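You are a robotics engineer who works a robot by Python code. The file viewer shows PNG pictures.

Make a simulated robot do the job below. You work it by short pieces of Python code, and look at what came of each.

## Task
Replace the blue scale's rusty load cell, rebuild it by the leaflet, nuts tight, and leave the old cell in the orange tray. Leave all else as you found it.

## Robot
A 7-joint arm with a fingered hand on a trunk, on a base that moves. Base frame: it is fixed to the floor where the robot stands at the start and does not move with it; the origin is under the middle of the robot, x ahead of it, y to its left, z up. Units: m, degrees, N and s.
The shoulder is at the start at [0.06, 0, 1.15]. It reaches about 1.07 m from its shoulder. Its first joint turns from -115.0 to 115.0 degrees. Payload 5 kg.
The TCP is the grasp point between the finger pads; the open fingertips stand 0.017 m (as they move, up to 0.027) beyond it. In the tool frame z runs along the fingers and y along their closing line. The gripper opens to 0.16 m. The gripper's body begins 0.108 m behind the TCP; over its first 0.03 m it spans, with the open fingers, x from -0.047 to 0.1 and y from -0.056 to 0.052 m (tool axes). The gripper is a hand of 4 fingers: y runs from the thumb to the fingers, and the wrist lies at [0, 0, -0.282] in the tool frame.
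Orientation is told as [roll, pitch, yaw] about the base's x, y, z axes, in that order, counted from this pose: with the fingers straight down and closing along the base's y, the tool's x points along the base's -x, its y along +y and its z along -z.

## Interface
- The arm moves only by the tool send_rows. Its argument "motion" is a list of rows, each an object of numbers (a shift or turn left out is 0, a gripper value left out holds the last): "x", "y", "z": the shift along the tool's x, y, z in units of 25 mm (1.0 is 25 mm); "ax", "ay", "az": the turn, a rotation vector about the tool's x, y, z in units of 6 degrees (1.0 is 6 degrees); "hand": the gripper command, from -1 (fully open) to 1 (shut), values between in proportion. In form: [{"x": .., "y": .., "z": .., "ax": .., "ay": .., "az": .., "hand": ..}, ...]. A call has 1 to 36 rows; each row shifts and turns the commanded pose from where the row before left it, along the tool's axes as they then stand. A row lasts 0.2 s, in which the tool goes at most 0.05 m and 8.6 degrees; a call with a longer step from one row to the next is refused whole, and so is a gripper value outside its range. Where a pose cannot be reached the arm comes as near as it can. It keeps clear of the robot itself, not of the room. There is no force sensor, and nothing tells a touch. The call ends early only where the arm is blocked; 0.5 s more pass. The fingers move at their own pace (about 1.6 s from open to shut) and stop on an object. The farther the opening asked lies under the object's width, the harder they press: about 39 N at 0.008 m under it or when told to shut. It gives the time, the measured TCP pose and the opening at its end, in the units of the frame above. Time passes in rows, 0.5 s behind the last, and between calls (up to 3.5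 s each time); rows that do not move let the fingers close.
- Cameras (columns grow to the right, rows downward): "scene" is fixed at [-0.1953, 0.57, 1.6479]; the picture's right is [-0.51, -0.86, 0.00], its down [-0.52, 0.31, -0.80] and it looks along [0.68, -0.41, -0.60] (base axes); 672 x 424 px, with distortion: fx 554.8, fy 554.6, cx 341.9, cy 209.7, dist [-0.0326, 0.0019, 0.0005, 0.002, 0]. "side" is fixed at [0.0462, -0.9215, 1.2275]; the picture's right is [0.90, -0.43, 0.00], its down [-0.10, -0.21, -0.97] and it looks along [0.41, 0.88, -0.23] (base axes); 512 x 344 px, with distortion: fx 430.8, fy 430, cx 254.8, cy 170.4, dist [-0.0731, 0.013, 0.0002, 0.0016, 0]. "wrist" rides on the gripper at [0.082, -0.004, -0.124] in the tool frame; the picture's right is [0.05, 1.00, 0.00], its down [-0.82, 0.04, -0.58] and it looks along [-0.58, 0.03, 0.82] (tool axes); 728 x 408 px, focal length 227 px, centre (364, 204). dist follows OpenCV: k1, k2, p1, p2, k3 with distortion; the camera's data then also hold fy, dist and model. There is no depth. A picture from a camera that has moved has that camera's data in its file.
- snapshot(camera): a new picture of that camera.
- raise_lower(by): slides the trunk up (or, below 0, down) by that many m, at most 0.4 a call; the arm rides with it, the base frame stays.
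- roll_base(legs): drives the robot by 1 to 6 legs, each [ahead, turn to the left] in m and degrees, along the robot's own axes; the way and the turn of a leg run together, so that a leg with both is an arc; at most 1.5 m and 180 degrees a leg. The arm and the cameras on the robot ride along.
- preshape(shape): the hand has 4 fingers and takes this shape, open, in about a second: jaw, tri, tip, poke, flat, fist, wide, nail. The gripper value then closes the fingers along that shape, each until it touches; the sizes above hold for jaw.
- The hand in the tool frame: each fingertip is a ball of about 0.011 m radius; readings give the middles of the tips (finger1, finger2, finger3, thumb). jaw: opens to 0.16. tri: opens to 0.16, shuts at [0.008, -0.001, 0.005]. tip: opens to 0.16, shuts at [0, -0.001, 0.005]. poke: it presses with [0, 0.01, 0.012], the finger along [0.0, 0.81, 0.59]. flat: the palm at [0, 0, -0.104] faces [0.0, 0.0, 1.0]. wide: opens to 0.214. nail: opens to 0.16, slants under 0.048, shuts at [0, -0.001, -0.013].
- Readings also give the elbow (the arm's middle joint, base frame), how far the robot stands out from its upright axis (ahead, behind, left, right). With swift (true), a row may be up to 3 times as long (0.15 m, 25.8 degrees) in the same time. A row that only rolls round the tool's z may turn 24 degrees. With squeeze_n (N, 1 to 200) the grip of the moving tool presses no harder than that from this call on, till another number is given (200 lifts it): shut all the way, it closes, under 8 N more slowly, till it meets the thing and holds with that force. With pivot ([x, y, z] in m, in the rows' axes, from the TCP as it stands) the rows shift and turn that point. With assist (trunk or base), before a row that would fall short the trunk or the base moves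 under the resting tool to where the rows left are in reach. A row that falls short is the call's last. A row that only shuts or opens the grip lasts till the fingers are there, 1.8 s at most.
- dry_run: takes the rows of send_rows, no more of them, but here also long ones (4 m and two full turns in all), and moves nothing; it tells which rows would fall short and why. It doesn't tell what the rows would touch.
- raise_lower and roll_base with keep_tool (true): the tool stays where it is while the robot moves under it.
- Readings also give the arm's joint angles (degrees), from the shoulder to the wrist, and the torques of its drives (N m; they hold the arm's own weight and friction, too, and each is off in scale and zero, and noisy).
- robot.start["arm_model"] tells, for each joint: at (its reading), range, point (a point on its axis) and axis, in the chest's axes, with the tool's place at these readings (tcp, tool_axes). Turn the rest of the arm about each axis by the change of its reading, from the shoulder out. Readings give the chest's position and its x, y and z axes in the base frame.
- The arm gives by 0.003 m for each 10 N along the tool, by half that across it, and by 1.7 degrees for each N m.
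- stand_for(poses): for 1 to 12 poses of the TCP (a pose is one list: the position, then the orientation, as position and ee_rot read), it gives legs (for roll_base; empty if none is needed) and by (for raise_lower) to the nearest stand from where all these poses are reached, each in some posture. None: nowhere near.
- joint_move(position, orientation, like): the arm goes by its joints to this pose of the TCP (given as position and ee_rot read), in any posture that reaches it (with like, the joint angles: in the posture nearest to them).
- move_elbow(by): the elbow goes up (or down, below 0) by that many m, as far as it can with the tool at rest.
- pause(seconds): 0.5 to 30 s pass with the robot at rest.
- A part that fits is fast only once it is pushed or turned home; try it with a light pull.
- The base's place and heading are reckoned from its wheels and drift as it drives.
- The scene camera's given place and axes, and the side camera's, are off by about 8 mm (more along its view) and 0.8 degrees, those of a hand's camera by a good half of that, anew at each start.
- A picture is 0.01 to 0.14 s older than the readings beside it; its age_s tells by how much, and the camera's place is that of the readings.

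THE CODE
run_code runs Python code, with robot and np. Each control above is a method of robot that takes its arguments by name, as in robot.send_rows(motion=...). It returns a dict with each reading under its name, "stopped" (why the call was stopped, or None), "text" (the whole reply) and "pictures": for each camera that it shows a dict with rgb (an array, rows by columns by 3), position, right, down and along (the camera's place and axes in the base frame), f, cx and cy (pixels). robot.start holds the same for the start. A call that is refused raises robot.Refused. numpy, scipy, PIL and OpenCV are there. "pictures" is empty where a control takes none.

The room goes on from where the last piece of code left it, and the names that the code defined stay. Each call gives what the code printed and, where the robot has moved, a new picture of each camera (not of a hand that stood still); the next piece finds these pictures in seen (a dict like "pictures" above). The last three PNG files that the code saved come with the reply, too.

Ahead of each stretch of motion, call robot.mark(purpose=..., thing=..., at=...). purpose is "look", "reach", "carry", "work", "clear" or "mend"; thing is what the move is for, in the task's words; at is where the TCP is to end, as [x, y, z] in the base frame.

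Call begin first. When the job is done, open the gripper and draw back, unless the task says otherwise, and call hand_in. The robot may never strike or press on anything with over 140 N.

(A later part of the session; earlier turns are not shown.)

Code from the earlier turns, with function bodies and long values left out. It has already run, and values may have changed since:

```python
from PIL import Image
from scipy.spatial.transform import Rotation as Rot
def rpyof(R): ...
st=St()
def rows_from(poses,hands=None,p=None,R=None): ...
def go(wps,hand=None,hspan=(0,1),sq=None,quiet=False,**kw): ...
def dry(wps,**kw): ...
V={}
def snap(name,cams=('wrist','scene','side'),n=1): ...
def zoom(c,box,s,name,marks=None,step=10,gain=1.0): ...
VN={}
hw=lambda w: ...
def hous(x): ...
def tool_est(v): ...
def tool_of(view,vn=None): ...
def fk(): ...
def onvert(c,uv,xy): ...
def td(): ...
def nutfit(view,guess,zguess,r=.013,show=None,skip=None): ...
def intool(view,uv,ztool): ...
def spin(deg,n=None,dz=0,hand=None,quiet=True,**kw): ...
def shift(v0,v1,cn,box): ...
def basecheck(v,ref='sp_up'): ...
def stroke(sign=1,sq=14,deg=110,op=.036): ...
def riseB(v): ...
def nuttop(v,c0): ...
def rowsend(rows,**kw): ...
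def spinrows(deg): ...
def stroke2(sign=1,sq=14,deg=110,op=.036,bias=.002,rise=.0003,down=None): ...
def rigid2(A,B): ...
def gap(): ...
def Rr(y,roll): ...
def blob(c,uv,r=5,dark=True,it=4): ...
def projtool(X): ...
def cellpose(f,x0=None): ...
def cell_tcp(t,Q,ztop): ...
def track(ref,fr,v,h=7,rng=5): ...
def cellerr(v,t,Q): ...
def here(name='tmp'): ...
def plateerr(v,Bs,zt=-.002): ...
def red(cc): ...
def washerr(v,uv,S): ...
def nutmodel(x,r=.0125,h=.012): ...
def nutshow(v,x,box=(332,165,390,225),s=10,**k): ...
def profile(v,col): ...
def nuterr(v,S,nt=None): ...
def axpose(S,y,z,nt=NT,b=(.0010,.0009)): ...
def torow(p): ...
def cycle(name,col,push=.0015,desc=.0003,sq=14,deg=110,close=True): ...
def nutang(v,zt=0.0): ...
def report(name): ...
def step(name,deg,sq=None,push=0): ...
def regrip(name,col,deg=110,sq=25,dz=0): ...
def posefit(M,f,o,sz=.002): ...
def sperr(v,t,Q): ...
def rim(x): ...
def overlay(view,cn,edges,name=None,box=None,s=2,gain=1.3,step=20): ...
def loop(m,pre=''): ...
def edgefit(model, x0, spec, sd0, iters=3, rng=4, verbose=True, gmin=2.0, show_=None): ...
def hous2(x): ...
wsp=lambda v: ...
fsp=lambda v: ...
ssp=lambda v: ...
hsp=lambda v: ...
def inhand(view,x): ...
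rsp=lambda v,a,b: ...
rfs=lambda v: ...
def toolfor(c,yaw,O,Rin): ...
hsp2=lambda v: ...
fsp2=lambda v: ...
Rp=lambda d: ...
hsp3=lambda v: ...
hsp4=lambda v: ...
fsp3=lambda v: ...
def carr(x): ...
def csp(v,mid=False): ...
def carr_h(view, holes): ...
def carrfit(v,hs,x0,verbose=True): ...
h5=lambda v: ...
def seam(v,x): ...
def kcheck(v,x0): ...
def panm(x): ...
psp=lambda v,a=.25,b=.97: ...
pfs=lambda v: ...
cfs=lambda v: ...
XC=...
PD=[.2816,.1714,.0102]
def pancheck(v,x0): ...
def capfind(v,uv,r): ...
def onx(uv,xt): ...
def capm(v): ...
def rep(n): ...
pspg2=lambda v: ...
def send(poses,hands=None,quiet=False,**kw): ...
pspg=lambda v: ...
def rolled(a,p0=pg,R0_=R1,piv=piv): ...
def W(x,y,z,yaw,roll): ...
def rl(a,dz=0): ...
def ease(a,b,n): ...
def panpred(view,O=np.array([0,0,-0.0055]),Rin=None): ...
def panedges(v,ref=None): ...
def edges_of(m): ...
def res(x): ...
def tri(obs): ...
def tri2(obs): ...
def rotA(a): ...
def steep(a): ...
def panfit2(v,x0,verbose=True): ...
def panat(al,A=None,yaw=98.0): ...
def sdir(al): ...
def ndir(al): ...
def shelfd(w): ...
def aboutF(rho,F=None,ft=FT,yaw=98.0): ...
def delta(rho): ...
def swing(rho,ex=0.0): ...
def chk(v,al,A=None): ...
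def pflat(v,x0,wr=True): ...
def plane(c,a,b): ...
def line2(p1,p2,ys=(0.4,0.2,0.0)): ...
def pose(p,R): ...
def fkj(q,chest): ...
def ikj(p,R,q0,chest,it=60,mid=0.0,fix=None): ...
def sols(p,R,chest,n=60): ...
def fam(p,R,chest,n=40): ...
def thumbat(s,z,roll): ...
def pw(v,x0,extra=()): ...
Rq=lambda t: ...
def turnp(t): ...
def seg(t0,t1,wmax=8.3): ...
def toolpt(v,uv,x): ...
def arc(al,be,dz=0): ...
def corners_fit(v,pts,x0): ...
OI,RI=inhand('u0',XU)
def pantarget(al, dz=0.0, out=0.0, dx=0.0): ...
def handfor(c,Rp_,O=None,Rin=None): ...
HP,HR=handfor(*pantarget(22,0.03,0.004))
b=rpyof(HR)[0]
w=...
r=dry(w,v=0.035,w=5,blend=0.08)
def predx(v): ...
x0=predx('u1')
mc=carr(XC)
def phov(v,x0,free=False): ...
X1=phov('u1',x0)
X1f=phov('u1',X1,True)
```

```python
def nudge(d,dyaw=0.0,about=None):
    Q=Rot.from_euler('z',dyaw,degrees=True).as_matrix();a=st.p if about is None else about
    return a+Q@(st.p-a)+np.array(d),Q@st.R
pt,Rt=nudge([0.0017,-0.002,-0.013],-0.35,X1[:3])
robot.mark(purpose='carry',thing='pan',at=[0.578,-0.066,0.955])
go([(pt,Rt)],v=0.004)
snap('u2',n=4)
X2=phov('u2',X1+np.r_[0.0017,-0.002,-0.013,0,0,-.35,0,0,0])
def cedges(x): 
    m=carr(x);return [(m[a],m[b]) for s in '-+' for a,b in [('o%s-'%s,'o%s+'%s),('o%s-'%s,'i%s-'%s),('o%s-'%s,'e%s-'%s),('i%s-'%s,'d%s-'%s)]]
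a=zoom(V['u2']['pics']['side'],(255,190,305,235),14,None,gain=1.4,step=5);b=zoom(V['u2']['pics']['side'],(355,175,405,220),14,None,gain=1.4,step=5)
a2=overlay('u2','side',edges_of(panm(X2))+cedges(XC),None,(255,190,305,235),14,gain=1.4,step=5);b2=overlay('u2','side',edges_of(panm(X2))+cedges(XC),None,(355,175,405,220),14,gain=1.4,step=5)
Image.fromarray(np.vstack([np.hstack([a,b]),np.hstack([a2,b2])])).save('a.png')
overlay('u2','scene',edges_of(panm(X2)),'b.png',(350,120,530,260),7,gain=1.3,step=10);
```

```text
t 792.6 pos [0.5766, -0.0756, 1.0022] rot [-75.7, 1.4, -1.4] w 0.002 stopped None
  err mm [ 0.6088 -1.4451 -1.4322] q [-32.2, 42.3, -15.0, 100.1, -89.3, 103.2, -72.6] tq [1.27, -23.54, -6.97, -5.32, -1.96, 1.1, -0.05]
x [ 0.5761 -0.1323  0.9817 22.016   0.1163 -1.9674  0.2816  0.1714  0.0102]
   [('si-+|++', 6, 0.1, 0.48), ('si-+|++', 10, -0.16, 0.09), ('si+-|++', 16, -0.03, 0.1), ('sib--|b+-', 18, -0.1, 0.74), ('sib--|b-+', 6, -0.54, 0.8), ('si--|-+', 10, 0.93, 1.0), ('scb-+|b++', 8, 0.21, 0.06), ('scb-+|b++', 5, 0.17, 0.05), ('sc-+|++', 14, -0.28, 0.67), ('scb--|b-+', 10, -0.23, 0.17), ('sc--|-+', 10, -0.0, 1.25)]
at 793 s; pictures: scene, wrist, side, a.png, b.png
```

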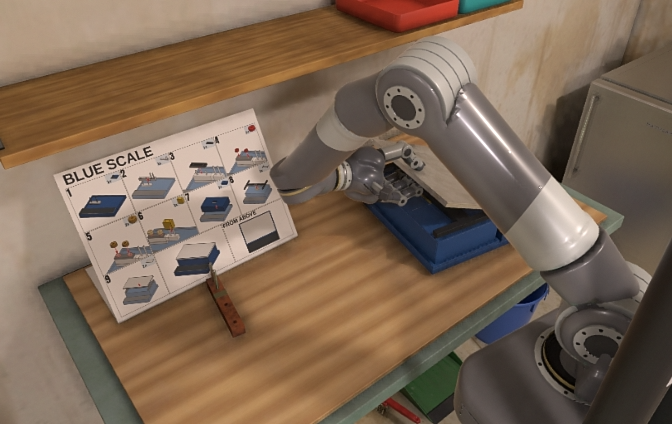

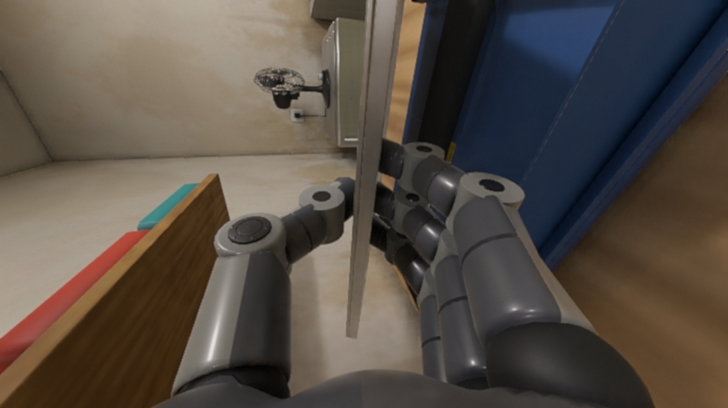

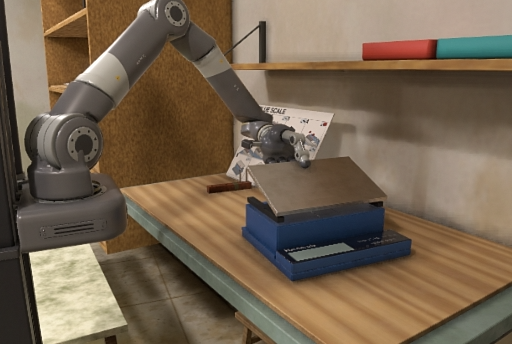

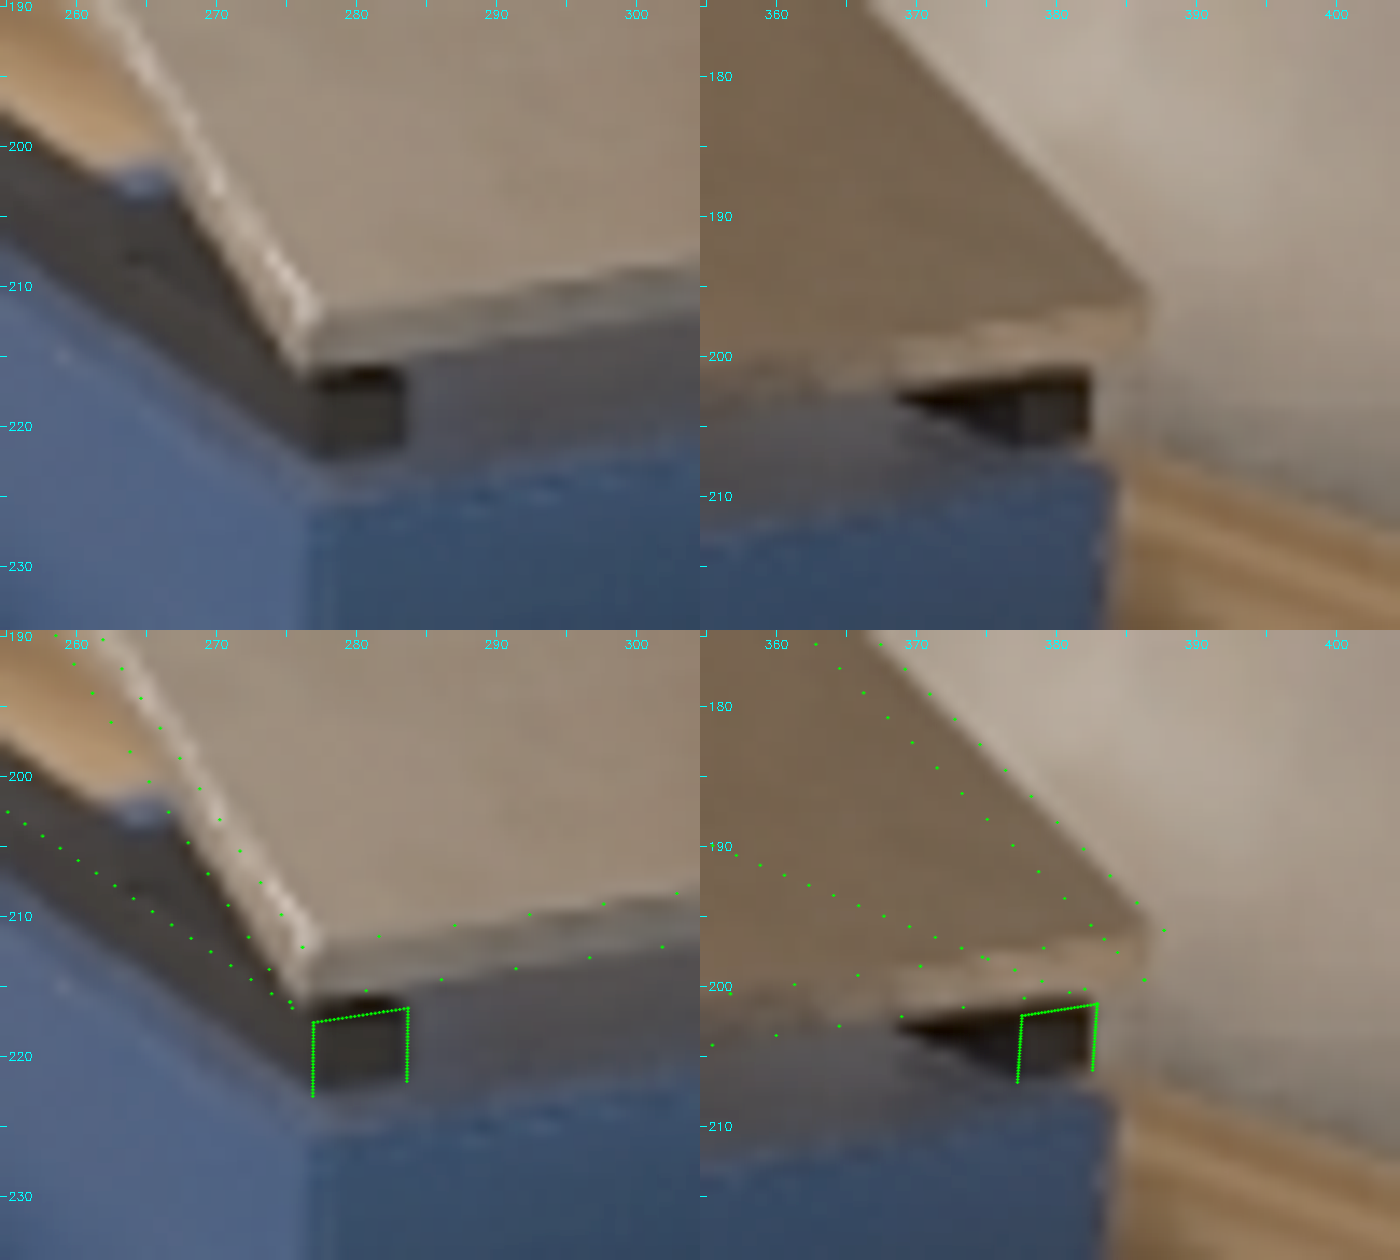

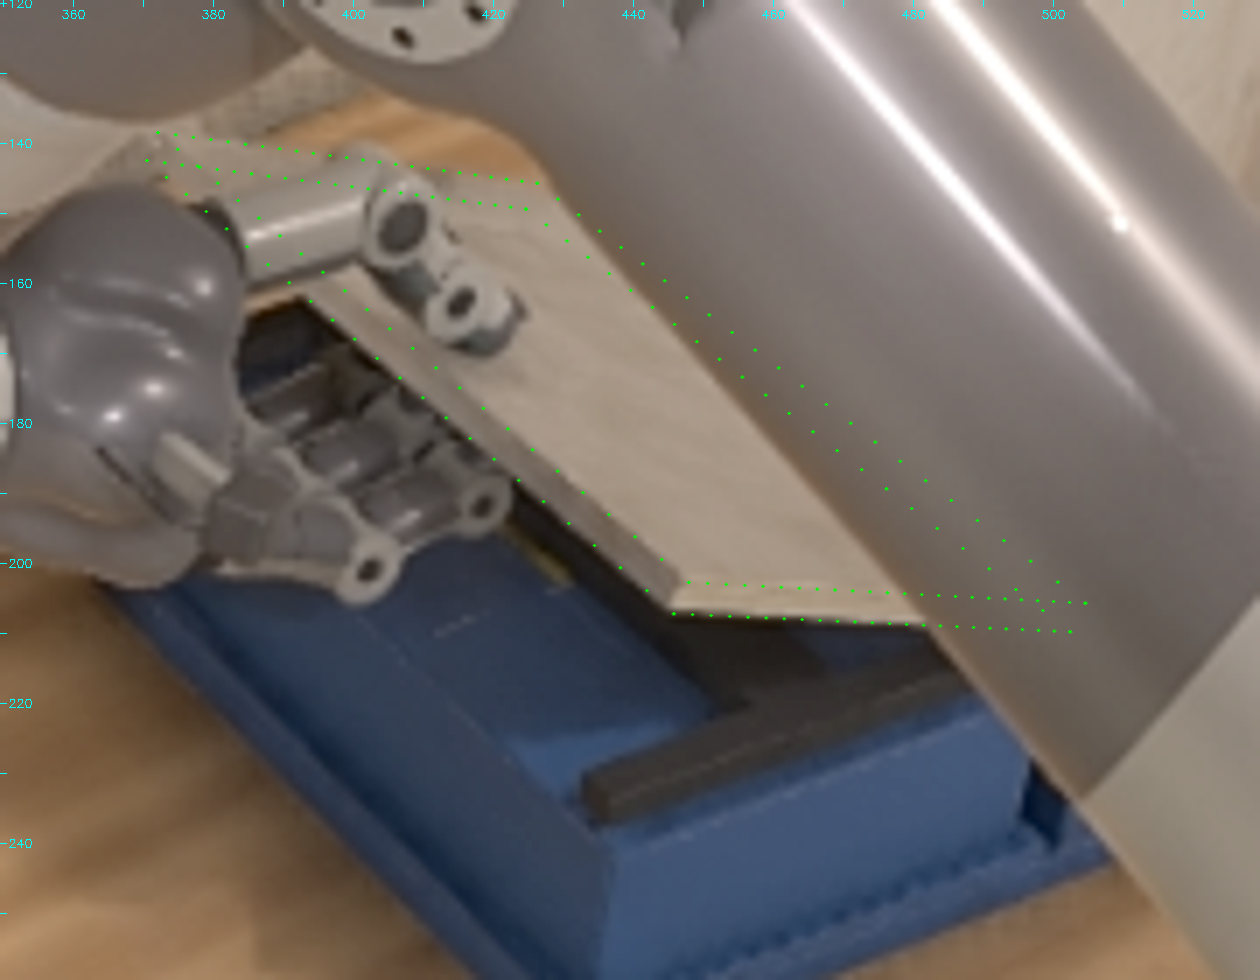

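```python
pt,Rt=nudge([0.0005,0.0,-0.019])
go([(pt,Rt)],v=0.004)
snap('u3',n=4);td()
X3=phov('u3',X2+np.r_[0.0005,0,-0.018,-.5,0,0,0,0,0])
def lowc(x):
    m=panm(x);print('low corners',m['b--'].round(4),m['b+-'].round(4),'high',m['b-+'].round(4),m['b++'].round(4))
lowc(X3)
def cshow(v,x):
    a=zoom(V[v]['pics']['side'],(255,190,305,235),14,None,gain=1.4,step=5);b=zoom(V[v]['pics']['side'],(355,175,405,220),14,None,gain=1.4,step=5)
    a2=overlay(v,'side',edges_of(panm(x))+cedges(XC),None,(255,190,305,235),14,gain=1.4,step=5);b2=overlay(v,'side',edges_of(panm(x))+cedges(XC),None,(355,175,405,220),14,gain=1.4,step=5)
    Image.fromarray(np.vstack([np.hstack([a,b]),np.hstack([a2,b2])])).save('a.png')
    overlay(v,'scene',edges_of(panm(x)),'b.png',(350,120,530,260),7,gain=1.3,step=10)
cshow('u3',X3)
```

```text
t 793.9 pos [0.5776, -0.0745, 0.9819] rot [-75.8, 1.4, -1.4] w 0.002 stopped None
  err mm [ 1.1088 -0.3451 -2.7322] q [-31.7, 44.5, -14.4, 99.7, -88.8, 102.2, -70.5] tq [0.77, -23.11, -6.63, -5.71, -1.69, 1.2, -0.09]
  f2 [-0.0004  0.0074  0.005 ] thumb [ 0.     -0.0113  0.0031] gap -0.0039 idle [0.0084 0.0054]
x [ 0.5772 -0.1328  0.9633 21.1945  0.0254 -2.1626  0.2816  0.1714  0.0102]
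   [('si-+|++', 6, 0.13, 0.57), ('si-+|++', 10, -0.14, 0.09), ('si+-|++', 16, -0.03, 0.07), ('sib--|b+-', 18, -0.01, 0.11), ('sib--|b-+', 6, -0.73, 0.34), ('si--|-+', 10, 1.15, 0.9), ('scb-+|b++', 8, 0.12, 0.27), ('scb-+|b++', 5, 0.09, 0.07), ('sc-+|++', 14, -0.19, 0.65), ('scb--|b-+', 10, 0.18, 0.11), ('sc--|-+', 10, -0.69, 1.08)]
low corners [ 0.4336 -0.2037  0.9229] [ 0.715  -0.2143  0.9227] high [ 0.4396 -0.044   0.9848] [ 0.721  -0.0546  0.9847]
at 794 s; pictures: scene, wrist, side, a.png, b.png
```

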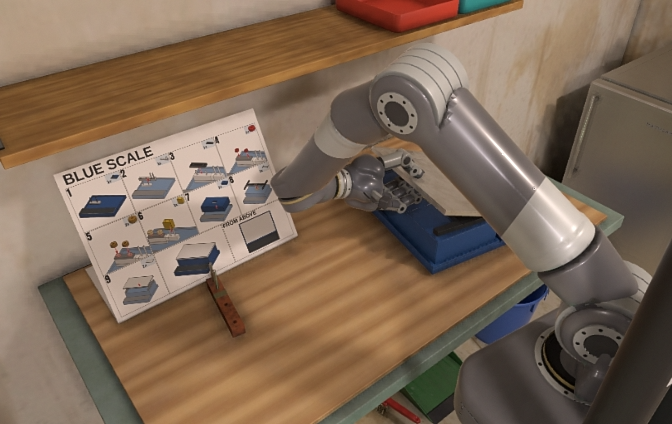

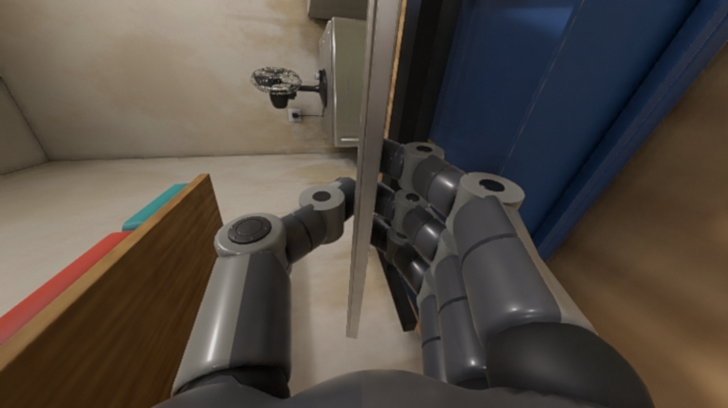

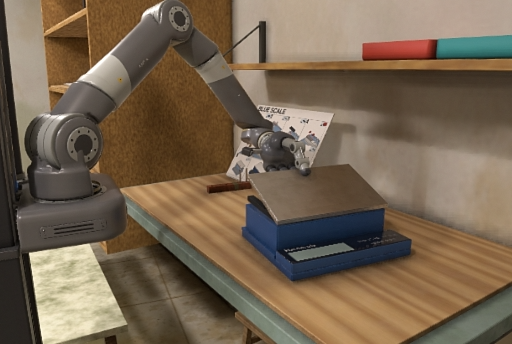

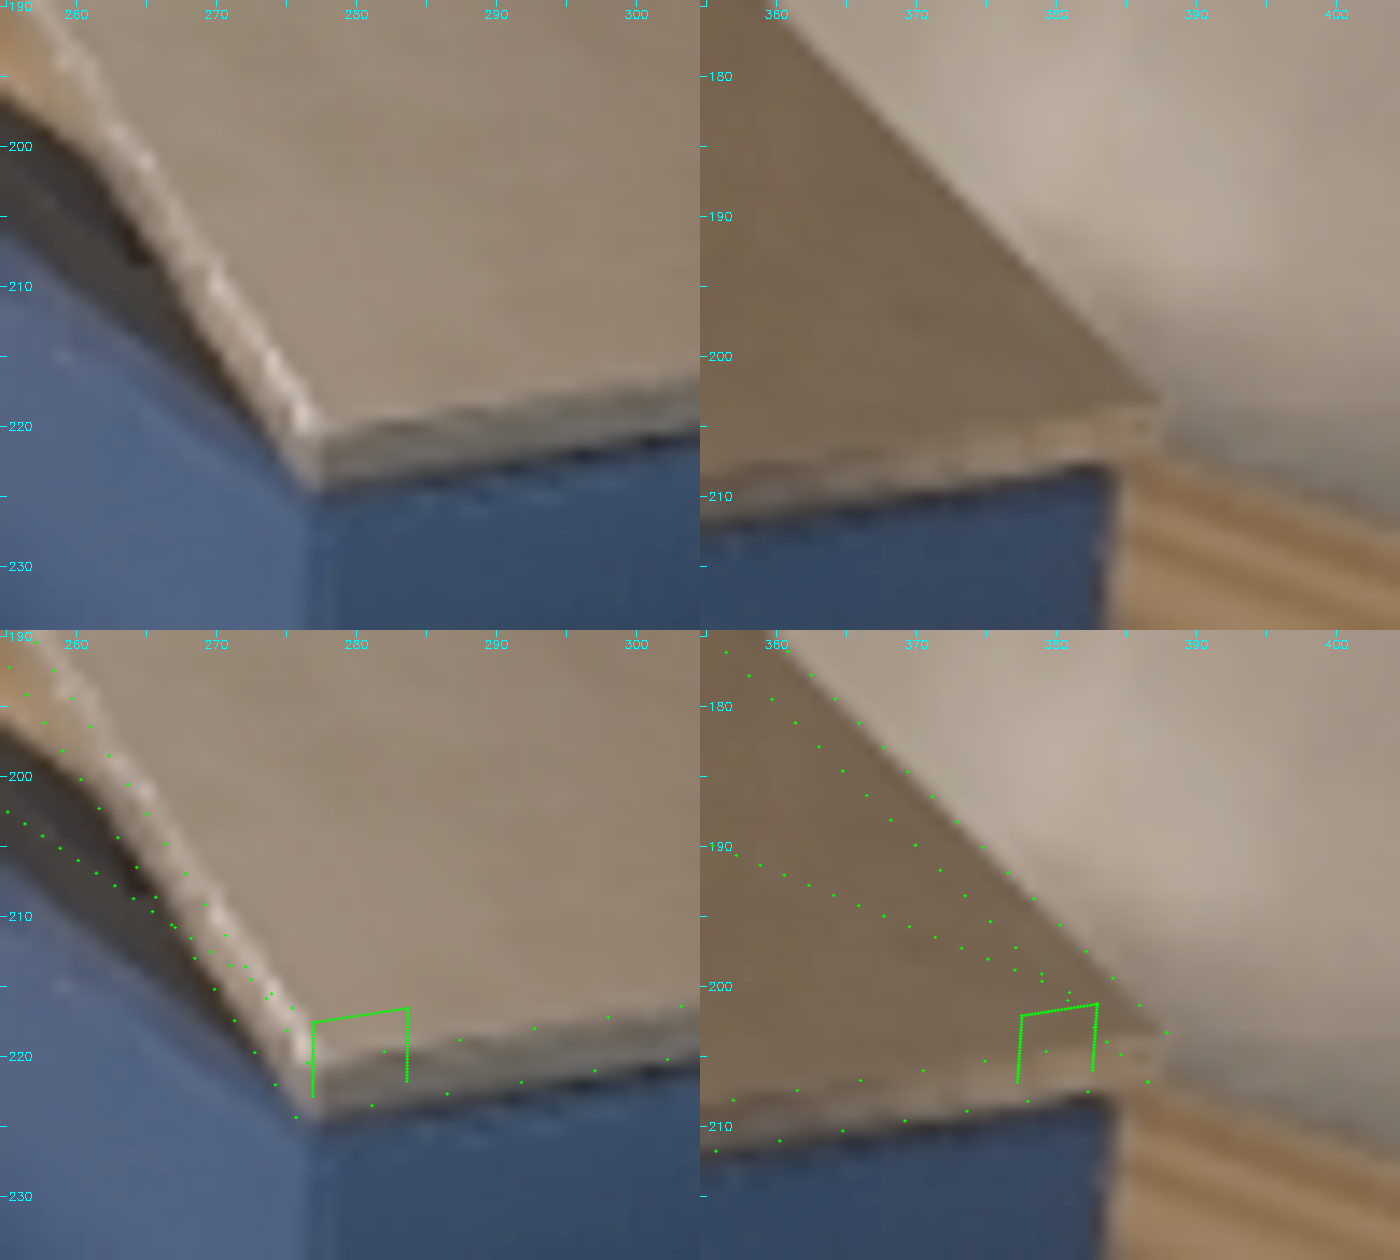

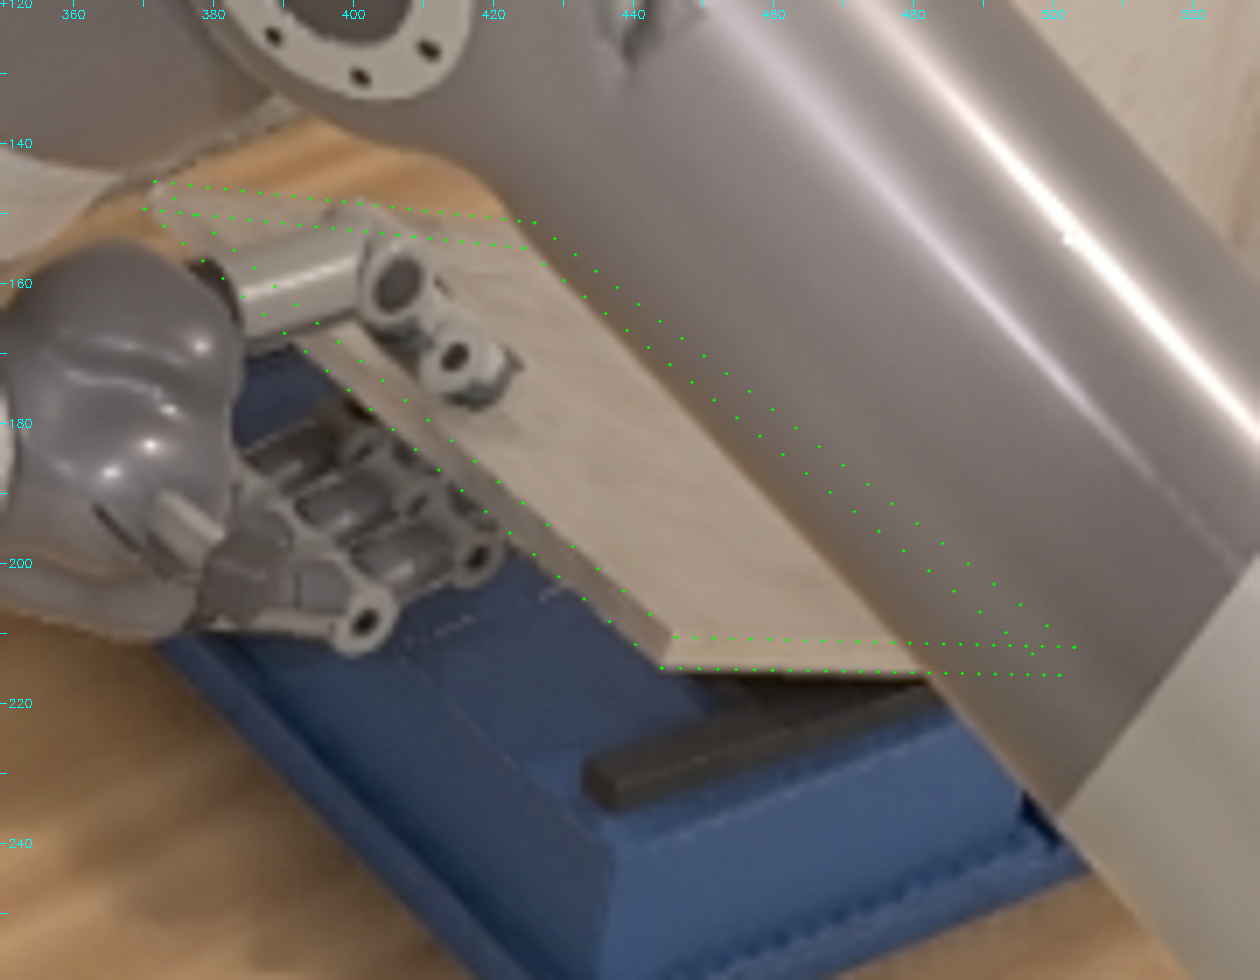

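```python
for nm,uv,x in [('f1 distal',(423.5,148.5),.041),('f1 middle',(491,185),.043),('th distal',(321.5,196),.011)]: print(nm,toolpt('u3',uv,x).round(1))
MT=np.array([0,-0.002,0.0042]);PL0,RL0=st.p.copy(),st.R.copy();M0=PL0+RL0@MT
Rz_=Rot.from_euler('z',-2.0,degrees=True).as_matrix()
def Mof(al,out): return Rz_@Rot.from_euler('x',al,degrees=True).as_matrix()@np.array([0,0.1399-out,0.0018])
def lid(al,out,dbe,dz=0.0,dx=0.0):
    R=Rot.from_rotvec(Rz_[:,0]*np.radians(dbe)).as_matrix()@RL0
    return M0+Mof(al,out)-Mof(21.2,0.003)+np.array([dx,0,dz])-R@MT,R
print(rpyof(lid(7,0,14)[1]),lid(7,-0.0007,14)[0])
poses=[lid(21.2-13.7*k,0.003-0.0035*k,13*k,-0.001*k,-0.0005*k) for k in ease(0,1,12)]
r=robot.dry_run(motion=rows_from(poses));print(r['text']);assert 'every row is in reach' in r['text']
send(poses,[1.0]*len(poses),squeeze_n=14)
snap('u4',n=4);td()
c,Rp_=pantarget(7.5,-0.004,-0.0005)
X4=phov('u4',np.r_[c,7.5,0,-2.1,PD]);lowc(X4);cshow('u4',X4)
p,R=tool_of('u4');print((p+V['u4']['tips']@R.T).round(4))
```

```text
f1 distal [ 41.   28.9 -10.6]
f1 middle [ 43.   45.5 -50.6]
th distal [ 11.  -25.5 -14.6]
[-61.8189   1.1404  -1.2224] [ 0.5769 -0.0617  0.9535]
every row is in reach
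fingertips at the last pose, as now bent (base frame): [[0.548, -0.063, 0.942], [0.578, -0.064, 0.942], [0.608, -0.065, 0.942], [0.578, -0.071, 0.961]]
t 796.5 pos [0.5774, -0.0623, 0.9516] rot [-62.8, 1.1, -1.0] w 0.0 stopped None
  err mm [ 0.9877 -0.2053 -2.0076] q [-25.1, 40.1, -7.0, 101.2, -81.8, 93.6, -67.6] tq [0.48, -22.72, -3.09, -5.69, -1.07, 0.95, 0.02]
  f2 [0.0004 0.0088 0.007 ] thumb [-0.0005 -0.0122  0.0043] gap -0.0016 idle [0.0103 0.0057]
x [ 0.5781 -0.1253  0.9433  7.6331  0.1667 -1.608   0.2816  0.1714  0.0102]
   [('si-+|++', 6, -0.03, 0.32), ('si-+|++', 10, 0.04, 0.61), ('si+-|++', 16, 0.07, 0.08), ('sib--|b+-', 18, 0.01, 0.14), ('sib--|b-+', 6, 0.07, 0.6), ('si--|-+', 10, -0.5, 0.23), ('scb-+|b++', 8, 0.22, 0.08), ('scb-+|b++', 5, -0.08, 0.1), ('sc-+|++', 14, -0.13, 0.1), ('scb--|b-+', 10, 0.33, 0.08), ('sc--|-+', 10, -0.32, 0.86)]
low corners [ 0.4349 -0.2049  0.9222] [ 0.7164 -0.2128  0.9214] high [ 0.4398 -0.0351  0.945 ] [ 0.7212 -0.043   0.9442]
[[ 0.547  -0.0622  0.9406]
 [ 0.5764 -0.0646  0.9408]
 [ 0.6069 -0.066   0.9413]
 [ 0.5775 -0.0718  0.9607]]
at 796 s; pictures: scene, wrist, side, a.png, b.png
```

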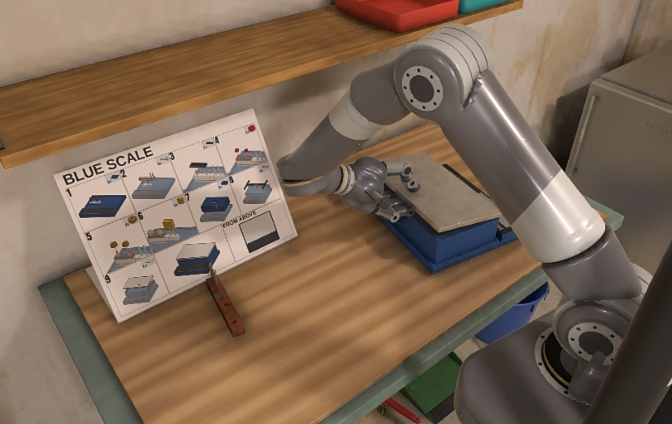

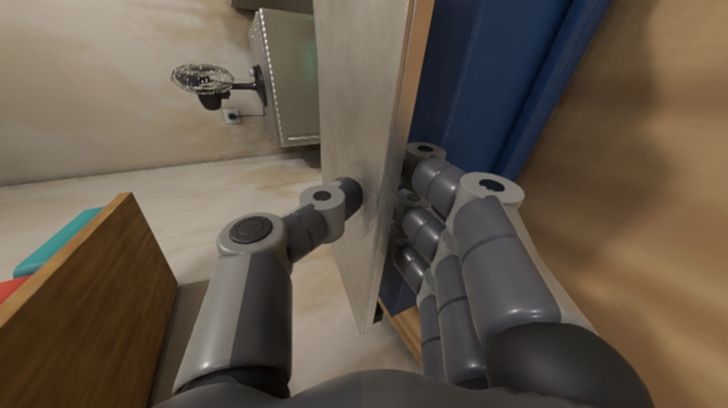

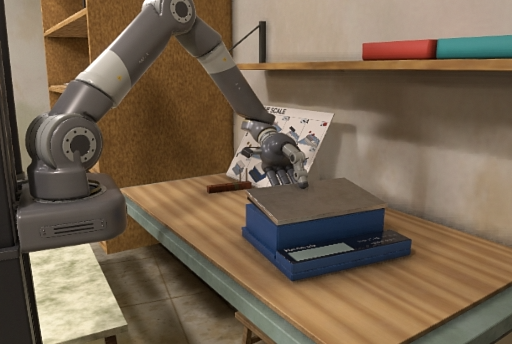

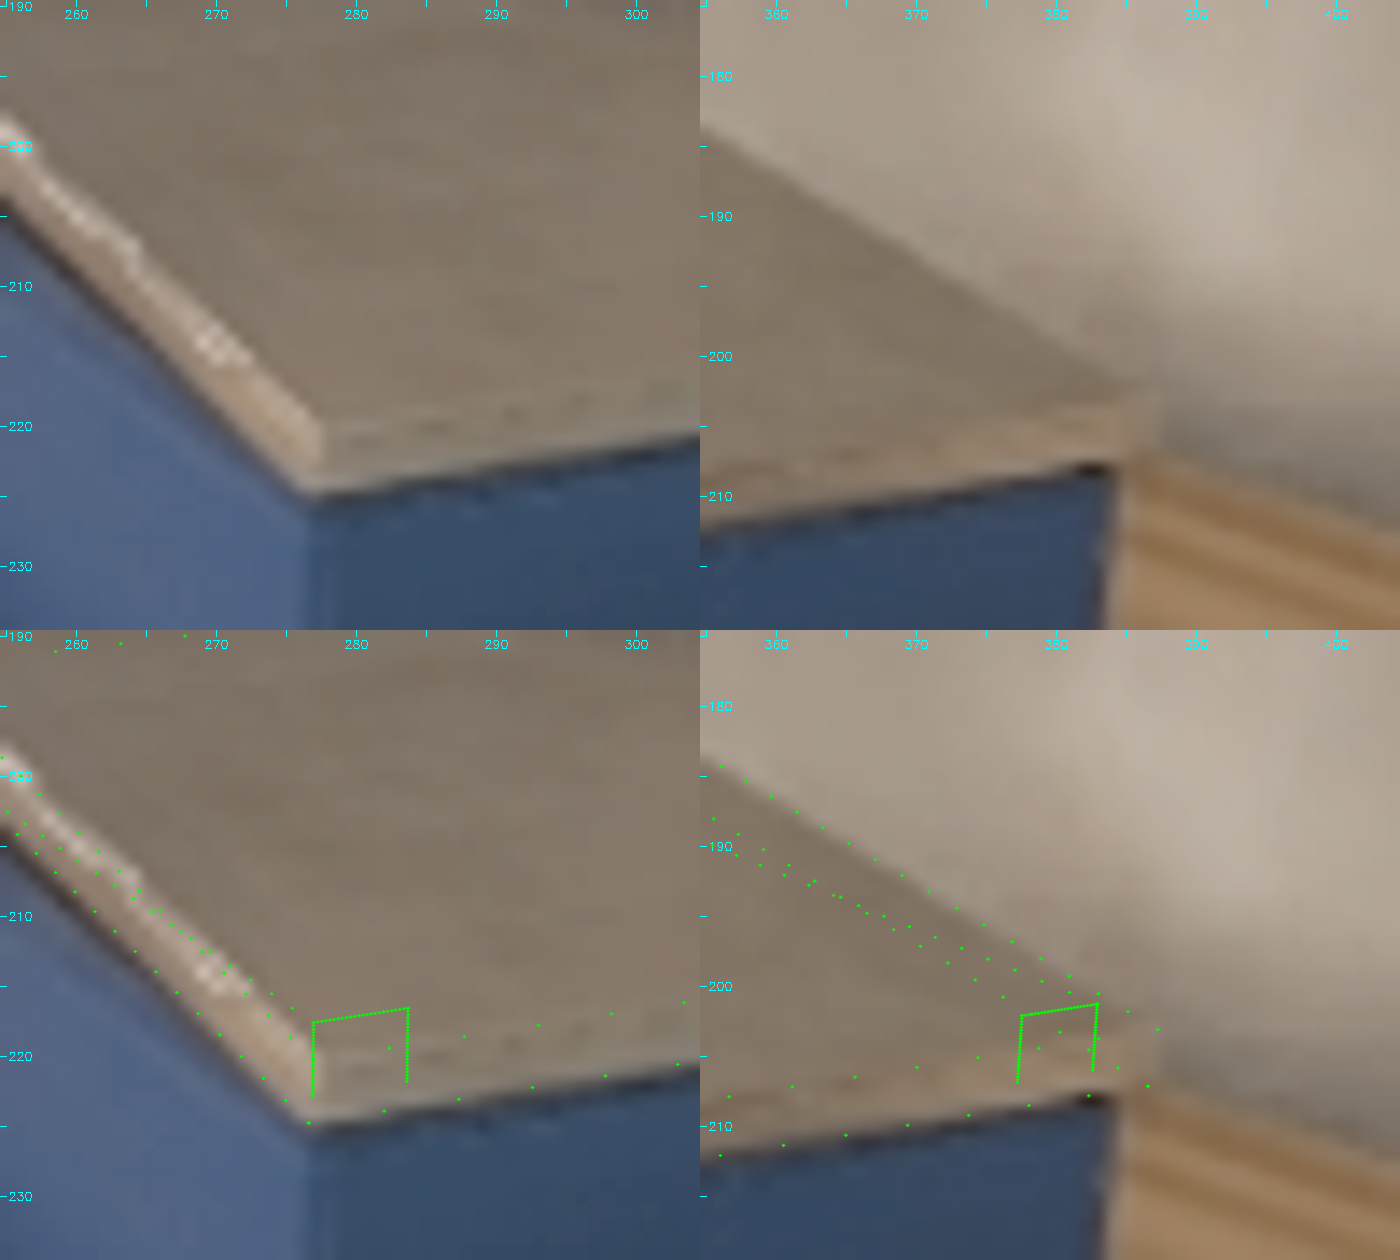

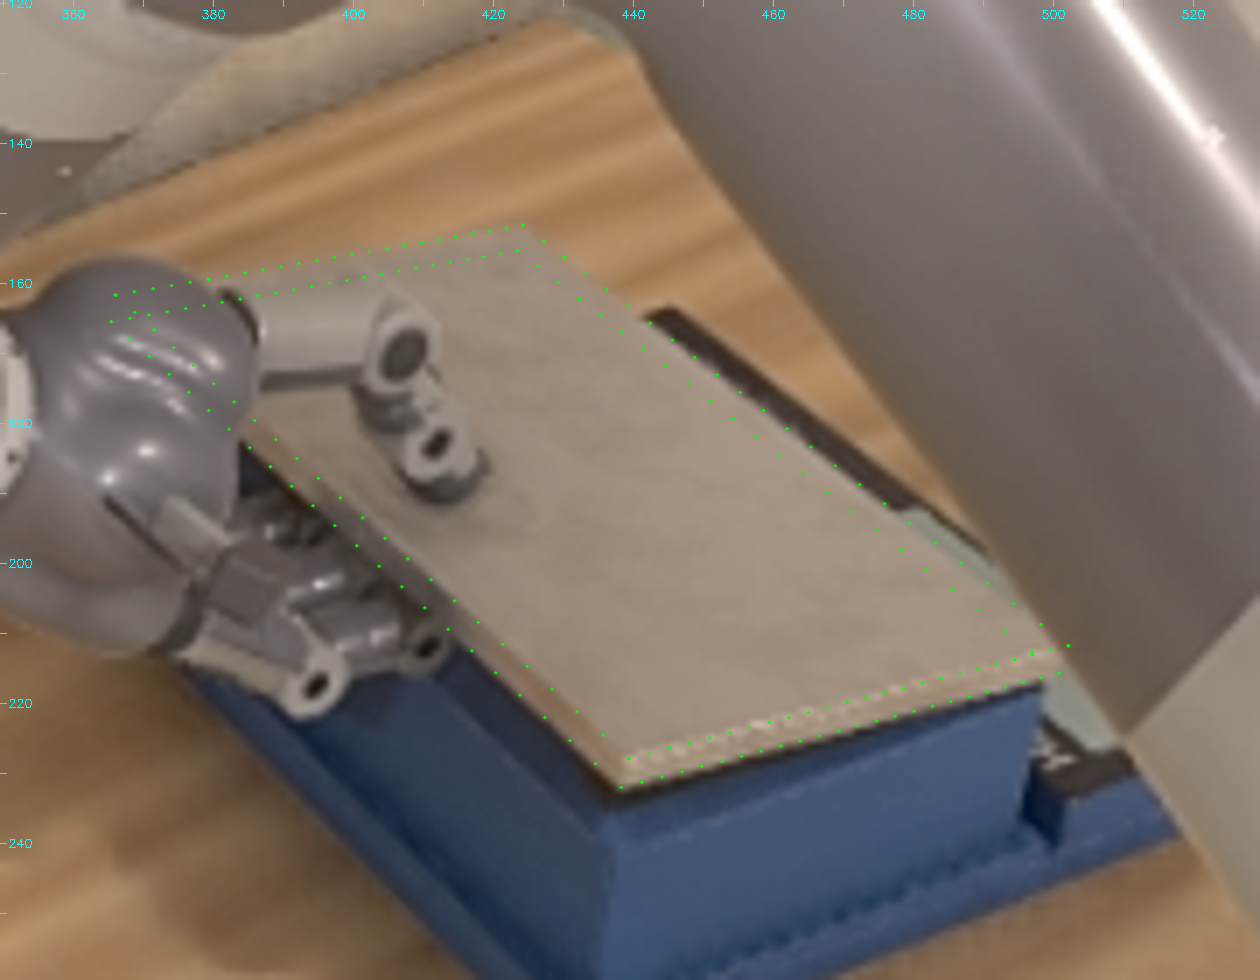

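```python
def pall(v,x0,wrist=True,free=False,near=(.02,.22)):
    sp=[(v,'side','-+','++',.05,.4,8),(v,'side','-+','++',.68,.97,10),(v,'side','+-','++',.08,.95,16),(v,'side','b--','b+-',.05,.9,18),(v,'side','b--','b-+',.05,.7,12),
        (v,'scene','b-+','b++',near[0],near[1],10),(v,'scene','b-+','b++',.5,.65,5),(v,'scene','b--','b-+',.1,.95,14),(v,'scene','--','+-',.1,.95,20),(v,'scene','+-','++',.05,.65,12)]
    if wrist: sp+=[(v,'wrist','--','+-',.25,.62,12),(v,'wrist','+-','++',.3,.95,12),(v,'wrist','b-+','b++',.28,.38,8),(v,'wrist','b-+','b++',.85,.97,4)]
    return edgefit(panm,x0,sp,[.005,.005,.005,2,2,2]+([.003,.003,.001] if free else [1e-5]*3),iters=5,rng=3,gmin=.8)
X4=pall('u4',X4,False);lowc(X4);X4f=pall('u4',X4,False,True);lowc(X4f)
xc=XC.copy();xc[3]=3.8;xc[2]+=0.0006
m=carr(xc);E=[(m[a],m[b]) for a,b in [('o++','i++'),('o++','e++'),('i++','d++'),('e++','d++'),('o-+','i-+'),('o-+','e-+'),('i-+','d-+'),('e-+','d-+'),('e--','e-+')]]
a=zoom(V['u4']['pics']['wrist'],(345,270,415,345),9,None,gain=1.8);b=overlay('u4','wrist',edges_of(panm(X4))+E,None,(345,270,415,345),9,gain=1.8,step=10)
Image.fromarray(np.hstack([a,b])).save('a.png')
a=zoom(V['u4']['pics']['scene'],(420,210,465,250),14,None,gain=1.8);b=overlay('u4','scene',edges_of(panm(X4))+E,None,(420,210,465,250),14,gain=1.8,step=10)
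Image.fromarray(np.hstack([a,b])).save('b.png')
```

```text
x [ 0.5777 -0.1253  0.9434  7.5506  0.0628 -1.57    0.2816  0.1714  0.0102]
   [('si-+|++', 8, 0.4, 0.77), ('si-+|++', 10, -0.06, 0.66), ('si+-|++', 16, 0.11, 0.07), ('sib--|b+-', 18, -0.07, 0.13), ('sib--|b-+', 12, -0.23, 0.39), ('scb-+|b++', 10, 0.19, 0.07), ('scb-+|b++', 5, -0.05, 0.13), ('scb--|b-+', 14, 0.16, 0.07), ('sc--|+-', 20, -0.02, 0.74), ('sc+-|++', 12, -0.11, 0.19)]
low corners [ 0.4346 -0.205   0.9222] [ 0.7161 -0.2127  0.9219] high [ 0.4393 -0.0352  0.9447] [ 0.7208 -0.0429  0.9444]
x [ 0.5777 -0.1253  0.9435  7.5309  0.1093 -1.4598  0.2818  0.1723  0.0102]
   [('si-+|++', 8, 0.01, 0.81), ('si-+|++', 10, -0.13, 0.69), ('si+-|++', 16, 0.09, 0.09), ('sib--|b+-', 18, 0.02, 0.12), ('sib--|b-+', 12, -0.24, 0.4), ('scb-+|b++', 10, 0.11, 0.09), ('scb-+|b++', 5, -0.24, 0.12), ('scb--|b-+', 14, 0.15, 0.09), ('sc--|+-', 20, 0.08, 0.75), ('sc+-|++', 12, -0.11, 0.22)]
low corners [ 0.4346 -0.2057  0.9223] [ 0.7163 -0.2129  0.9218] high [ 0.439  -0.0349  0.9449] [ 0.7207 -0.0421  0.9444]
at 796 s; pictures: a.png, b.png
```

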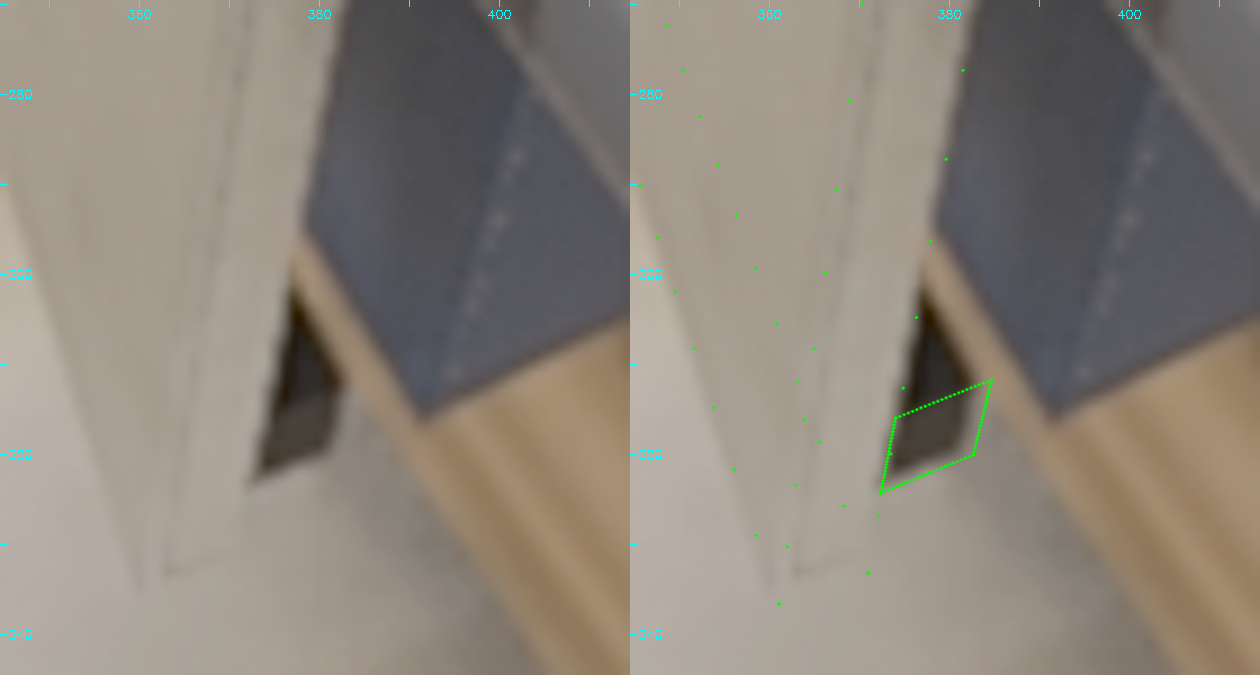

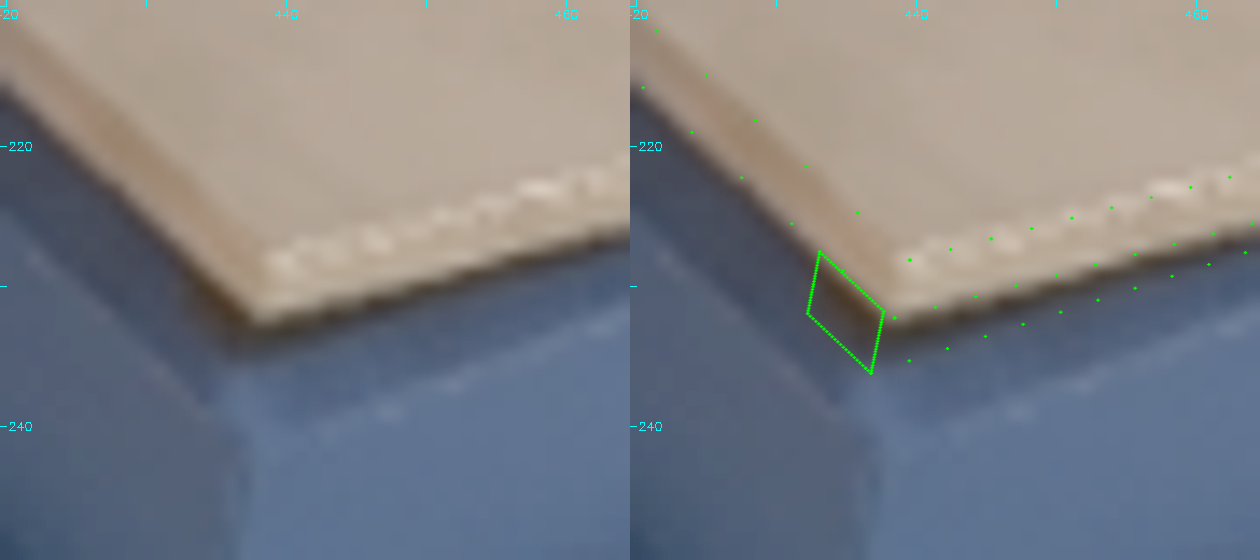

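```python
p,R=tool_of('u4');off=st.p-p;print(off*1000)
Pa,Ra=st.p.copy(),st.R.copy();Ma=Pa+Ra@MT
def rotM(d,dy): 
    R=Rot.from_rotvec(Rz_[:,0]*np.radians(d)).as_matrix()@Ra;return Ma+Rz_@np.array([0,dy,0])-R@MT,R
poses=[rotM(10*k,0.0015*k) for k in ease(0,1,4)];hands=[1.0]*4;Rb=poses[-1][1]
x_tip=(poses[-1][0]+Rb@np.array([0,0.0094,0.006]))[0];print('tip after turn',poses[-1][0]+Rb@np.array([0,0.0094,0.006])-off)
seq=[(.008,-.0582,.9383),(.012,-.054,.9355),(.016,-.049,.9338),(.020,-.0435,.9322),(.024,-.0385,.9313),(.024,-.0345,.9295),(.024,-.0315,.9267),(.024,-.0295,.923),(.024,-.028,.919),(.024,-.024,.916),(.024,-.016,.915),(.024,-.002,.917),(.024,.014,.922),(.024,.026,.928),(.024,.030,.931)]
for w_,y,z in seq:
    t=np.array([x_tip+0.035*(y+0.061),y+off[1],z+off[2]]);poses.append((t-Rb@np.array([0,0.010+w_/2,0.006]),Rb));hands.append(hw(w_))
r=robot.dry_run(motion=rows_from(poses));print(r['text']);assert 'every row is in reach' in r['text']
robot.mark(purpose='clear',thing='pan',at=[float(v) for v in poses[-1][0].round(3)])
send(poses,hands)
snap('u5',n=4);td()
X5=pall('u5',np.r_[0.5776,-0.1224,0.9375,0,0,-1.9,PD],False);lowc(X5);cshow('u5',X5)
```

```text
[-0.6011  0.2776  1.7459]
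tip after turn [ 0.5769 -0.0601  0.9416]
every row is in reach
fingertips at the last pose, as now bent (base frame): [[0.551, 0.023, 0.941], [0.581, 0.022, 0.941], [0.611, 0.02, 0.941], [0.581, 0.011, 0.959]]
t 800.7 pos [0.5811, 0.022, 0.9516] rot [-52.9, 0.9, -0.8] w 0.0249 stopped None
  err mm [ 1.4177  0.243  -2.2966] q [-26.6, 38.5, -2.1, 95.8, -74.1, 95.3, -71.1] tq [0.54, -21.99, -1.47, -6.01, -0.89, 0.68, -0.13]
  f2 [0.0001 0.0219 0.0064] thumb [-0.0003 -0.0254  0.0041] gap 0.0247 idle [0.0223 0.005 ]
x [ 0.5782 -0.1206  0.9378  0.1184  0.0878 -1.6856  0.2816  0.1714  0.0102]
   [('si-+|++', 8, -0.01, 0.75), ('si-+|++', 10, -0.01, 0.37), ('si+-|++', 16, 0.01, 0.13), ('sib--|b+-', 18, -0.03, 0.11), ('sib--|b-+', 12, -0.01, 0.07), ('scb-+|b++', 10, 0.1, 0.06), ('scb-+|b++', 5, 0.03, 0.47), ('scb--|b-+', 14, 0.12, 0.32), ('sc--|+-', 20, -0.01, 0.8), ('sc+-|++', 12, -0.05, 0.11)]
low corners [ 0.4349 -0.2021  0.9277] [ 0.7164 -0.2104  0.9272] high [ 0.44   -0.0308  0.928 ] [ 0.7215 -0.039   0.9276]
at 801 s; pictures: scene, wrist, side, a.png, b.png
```

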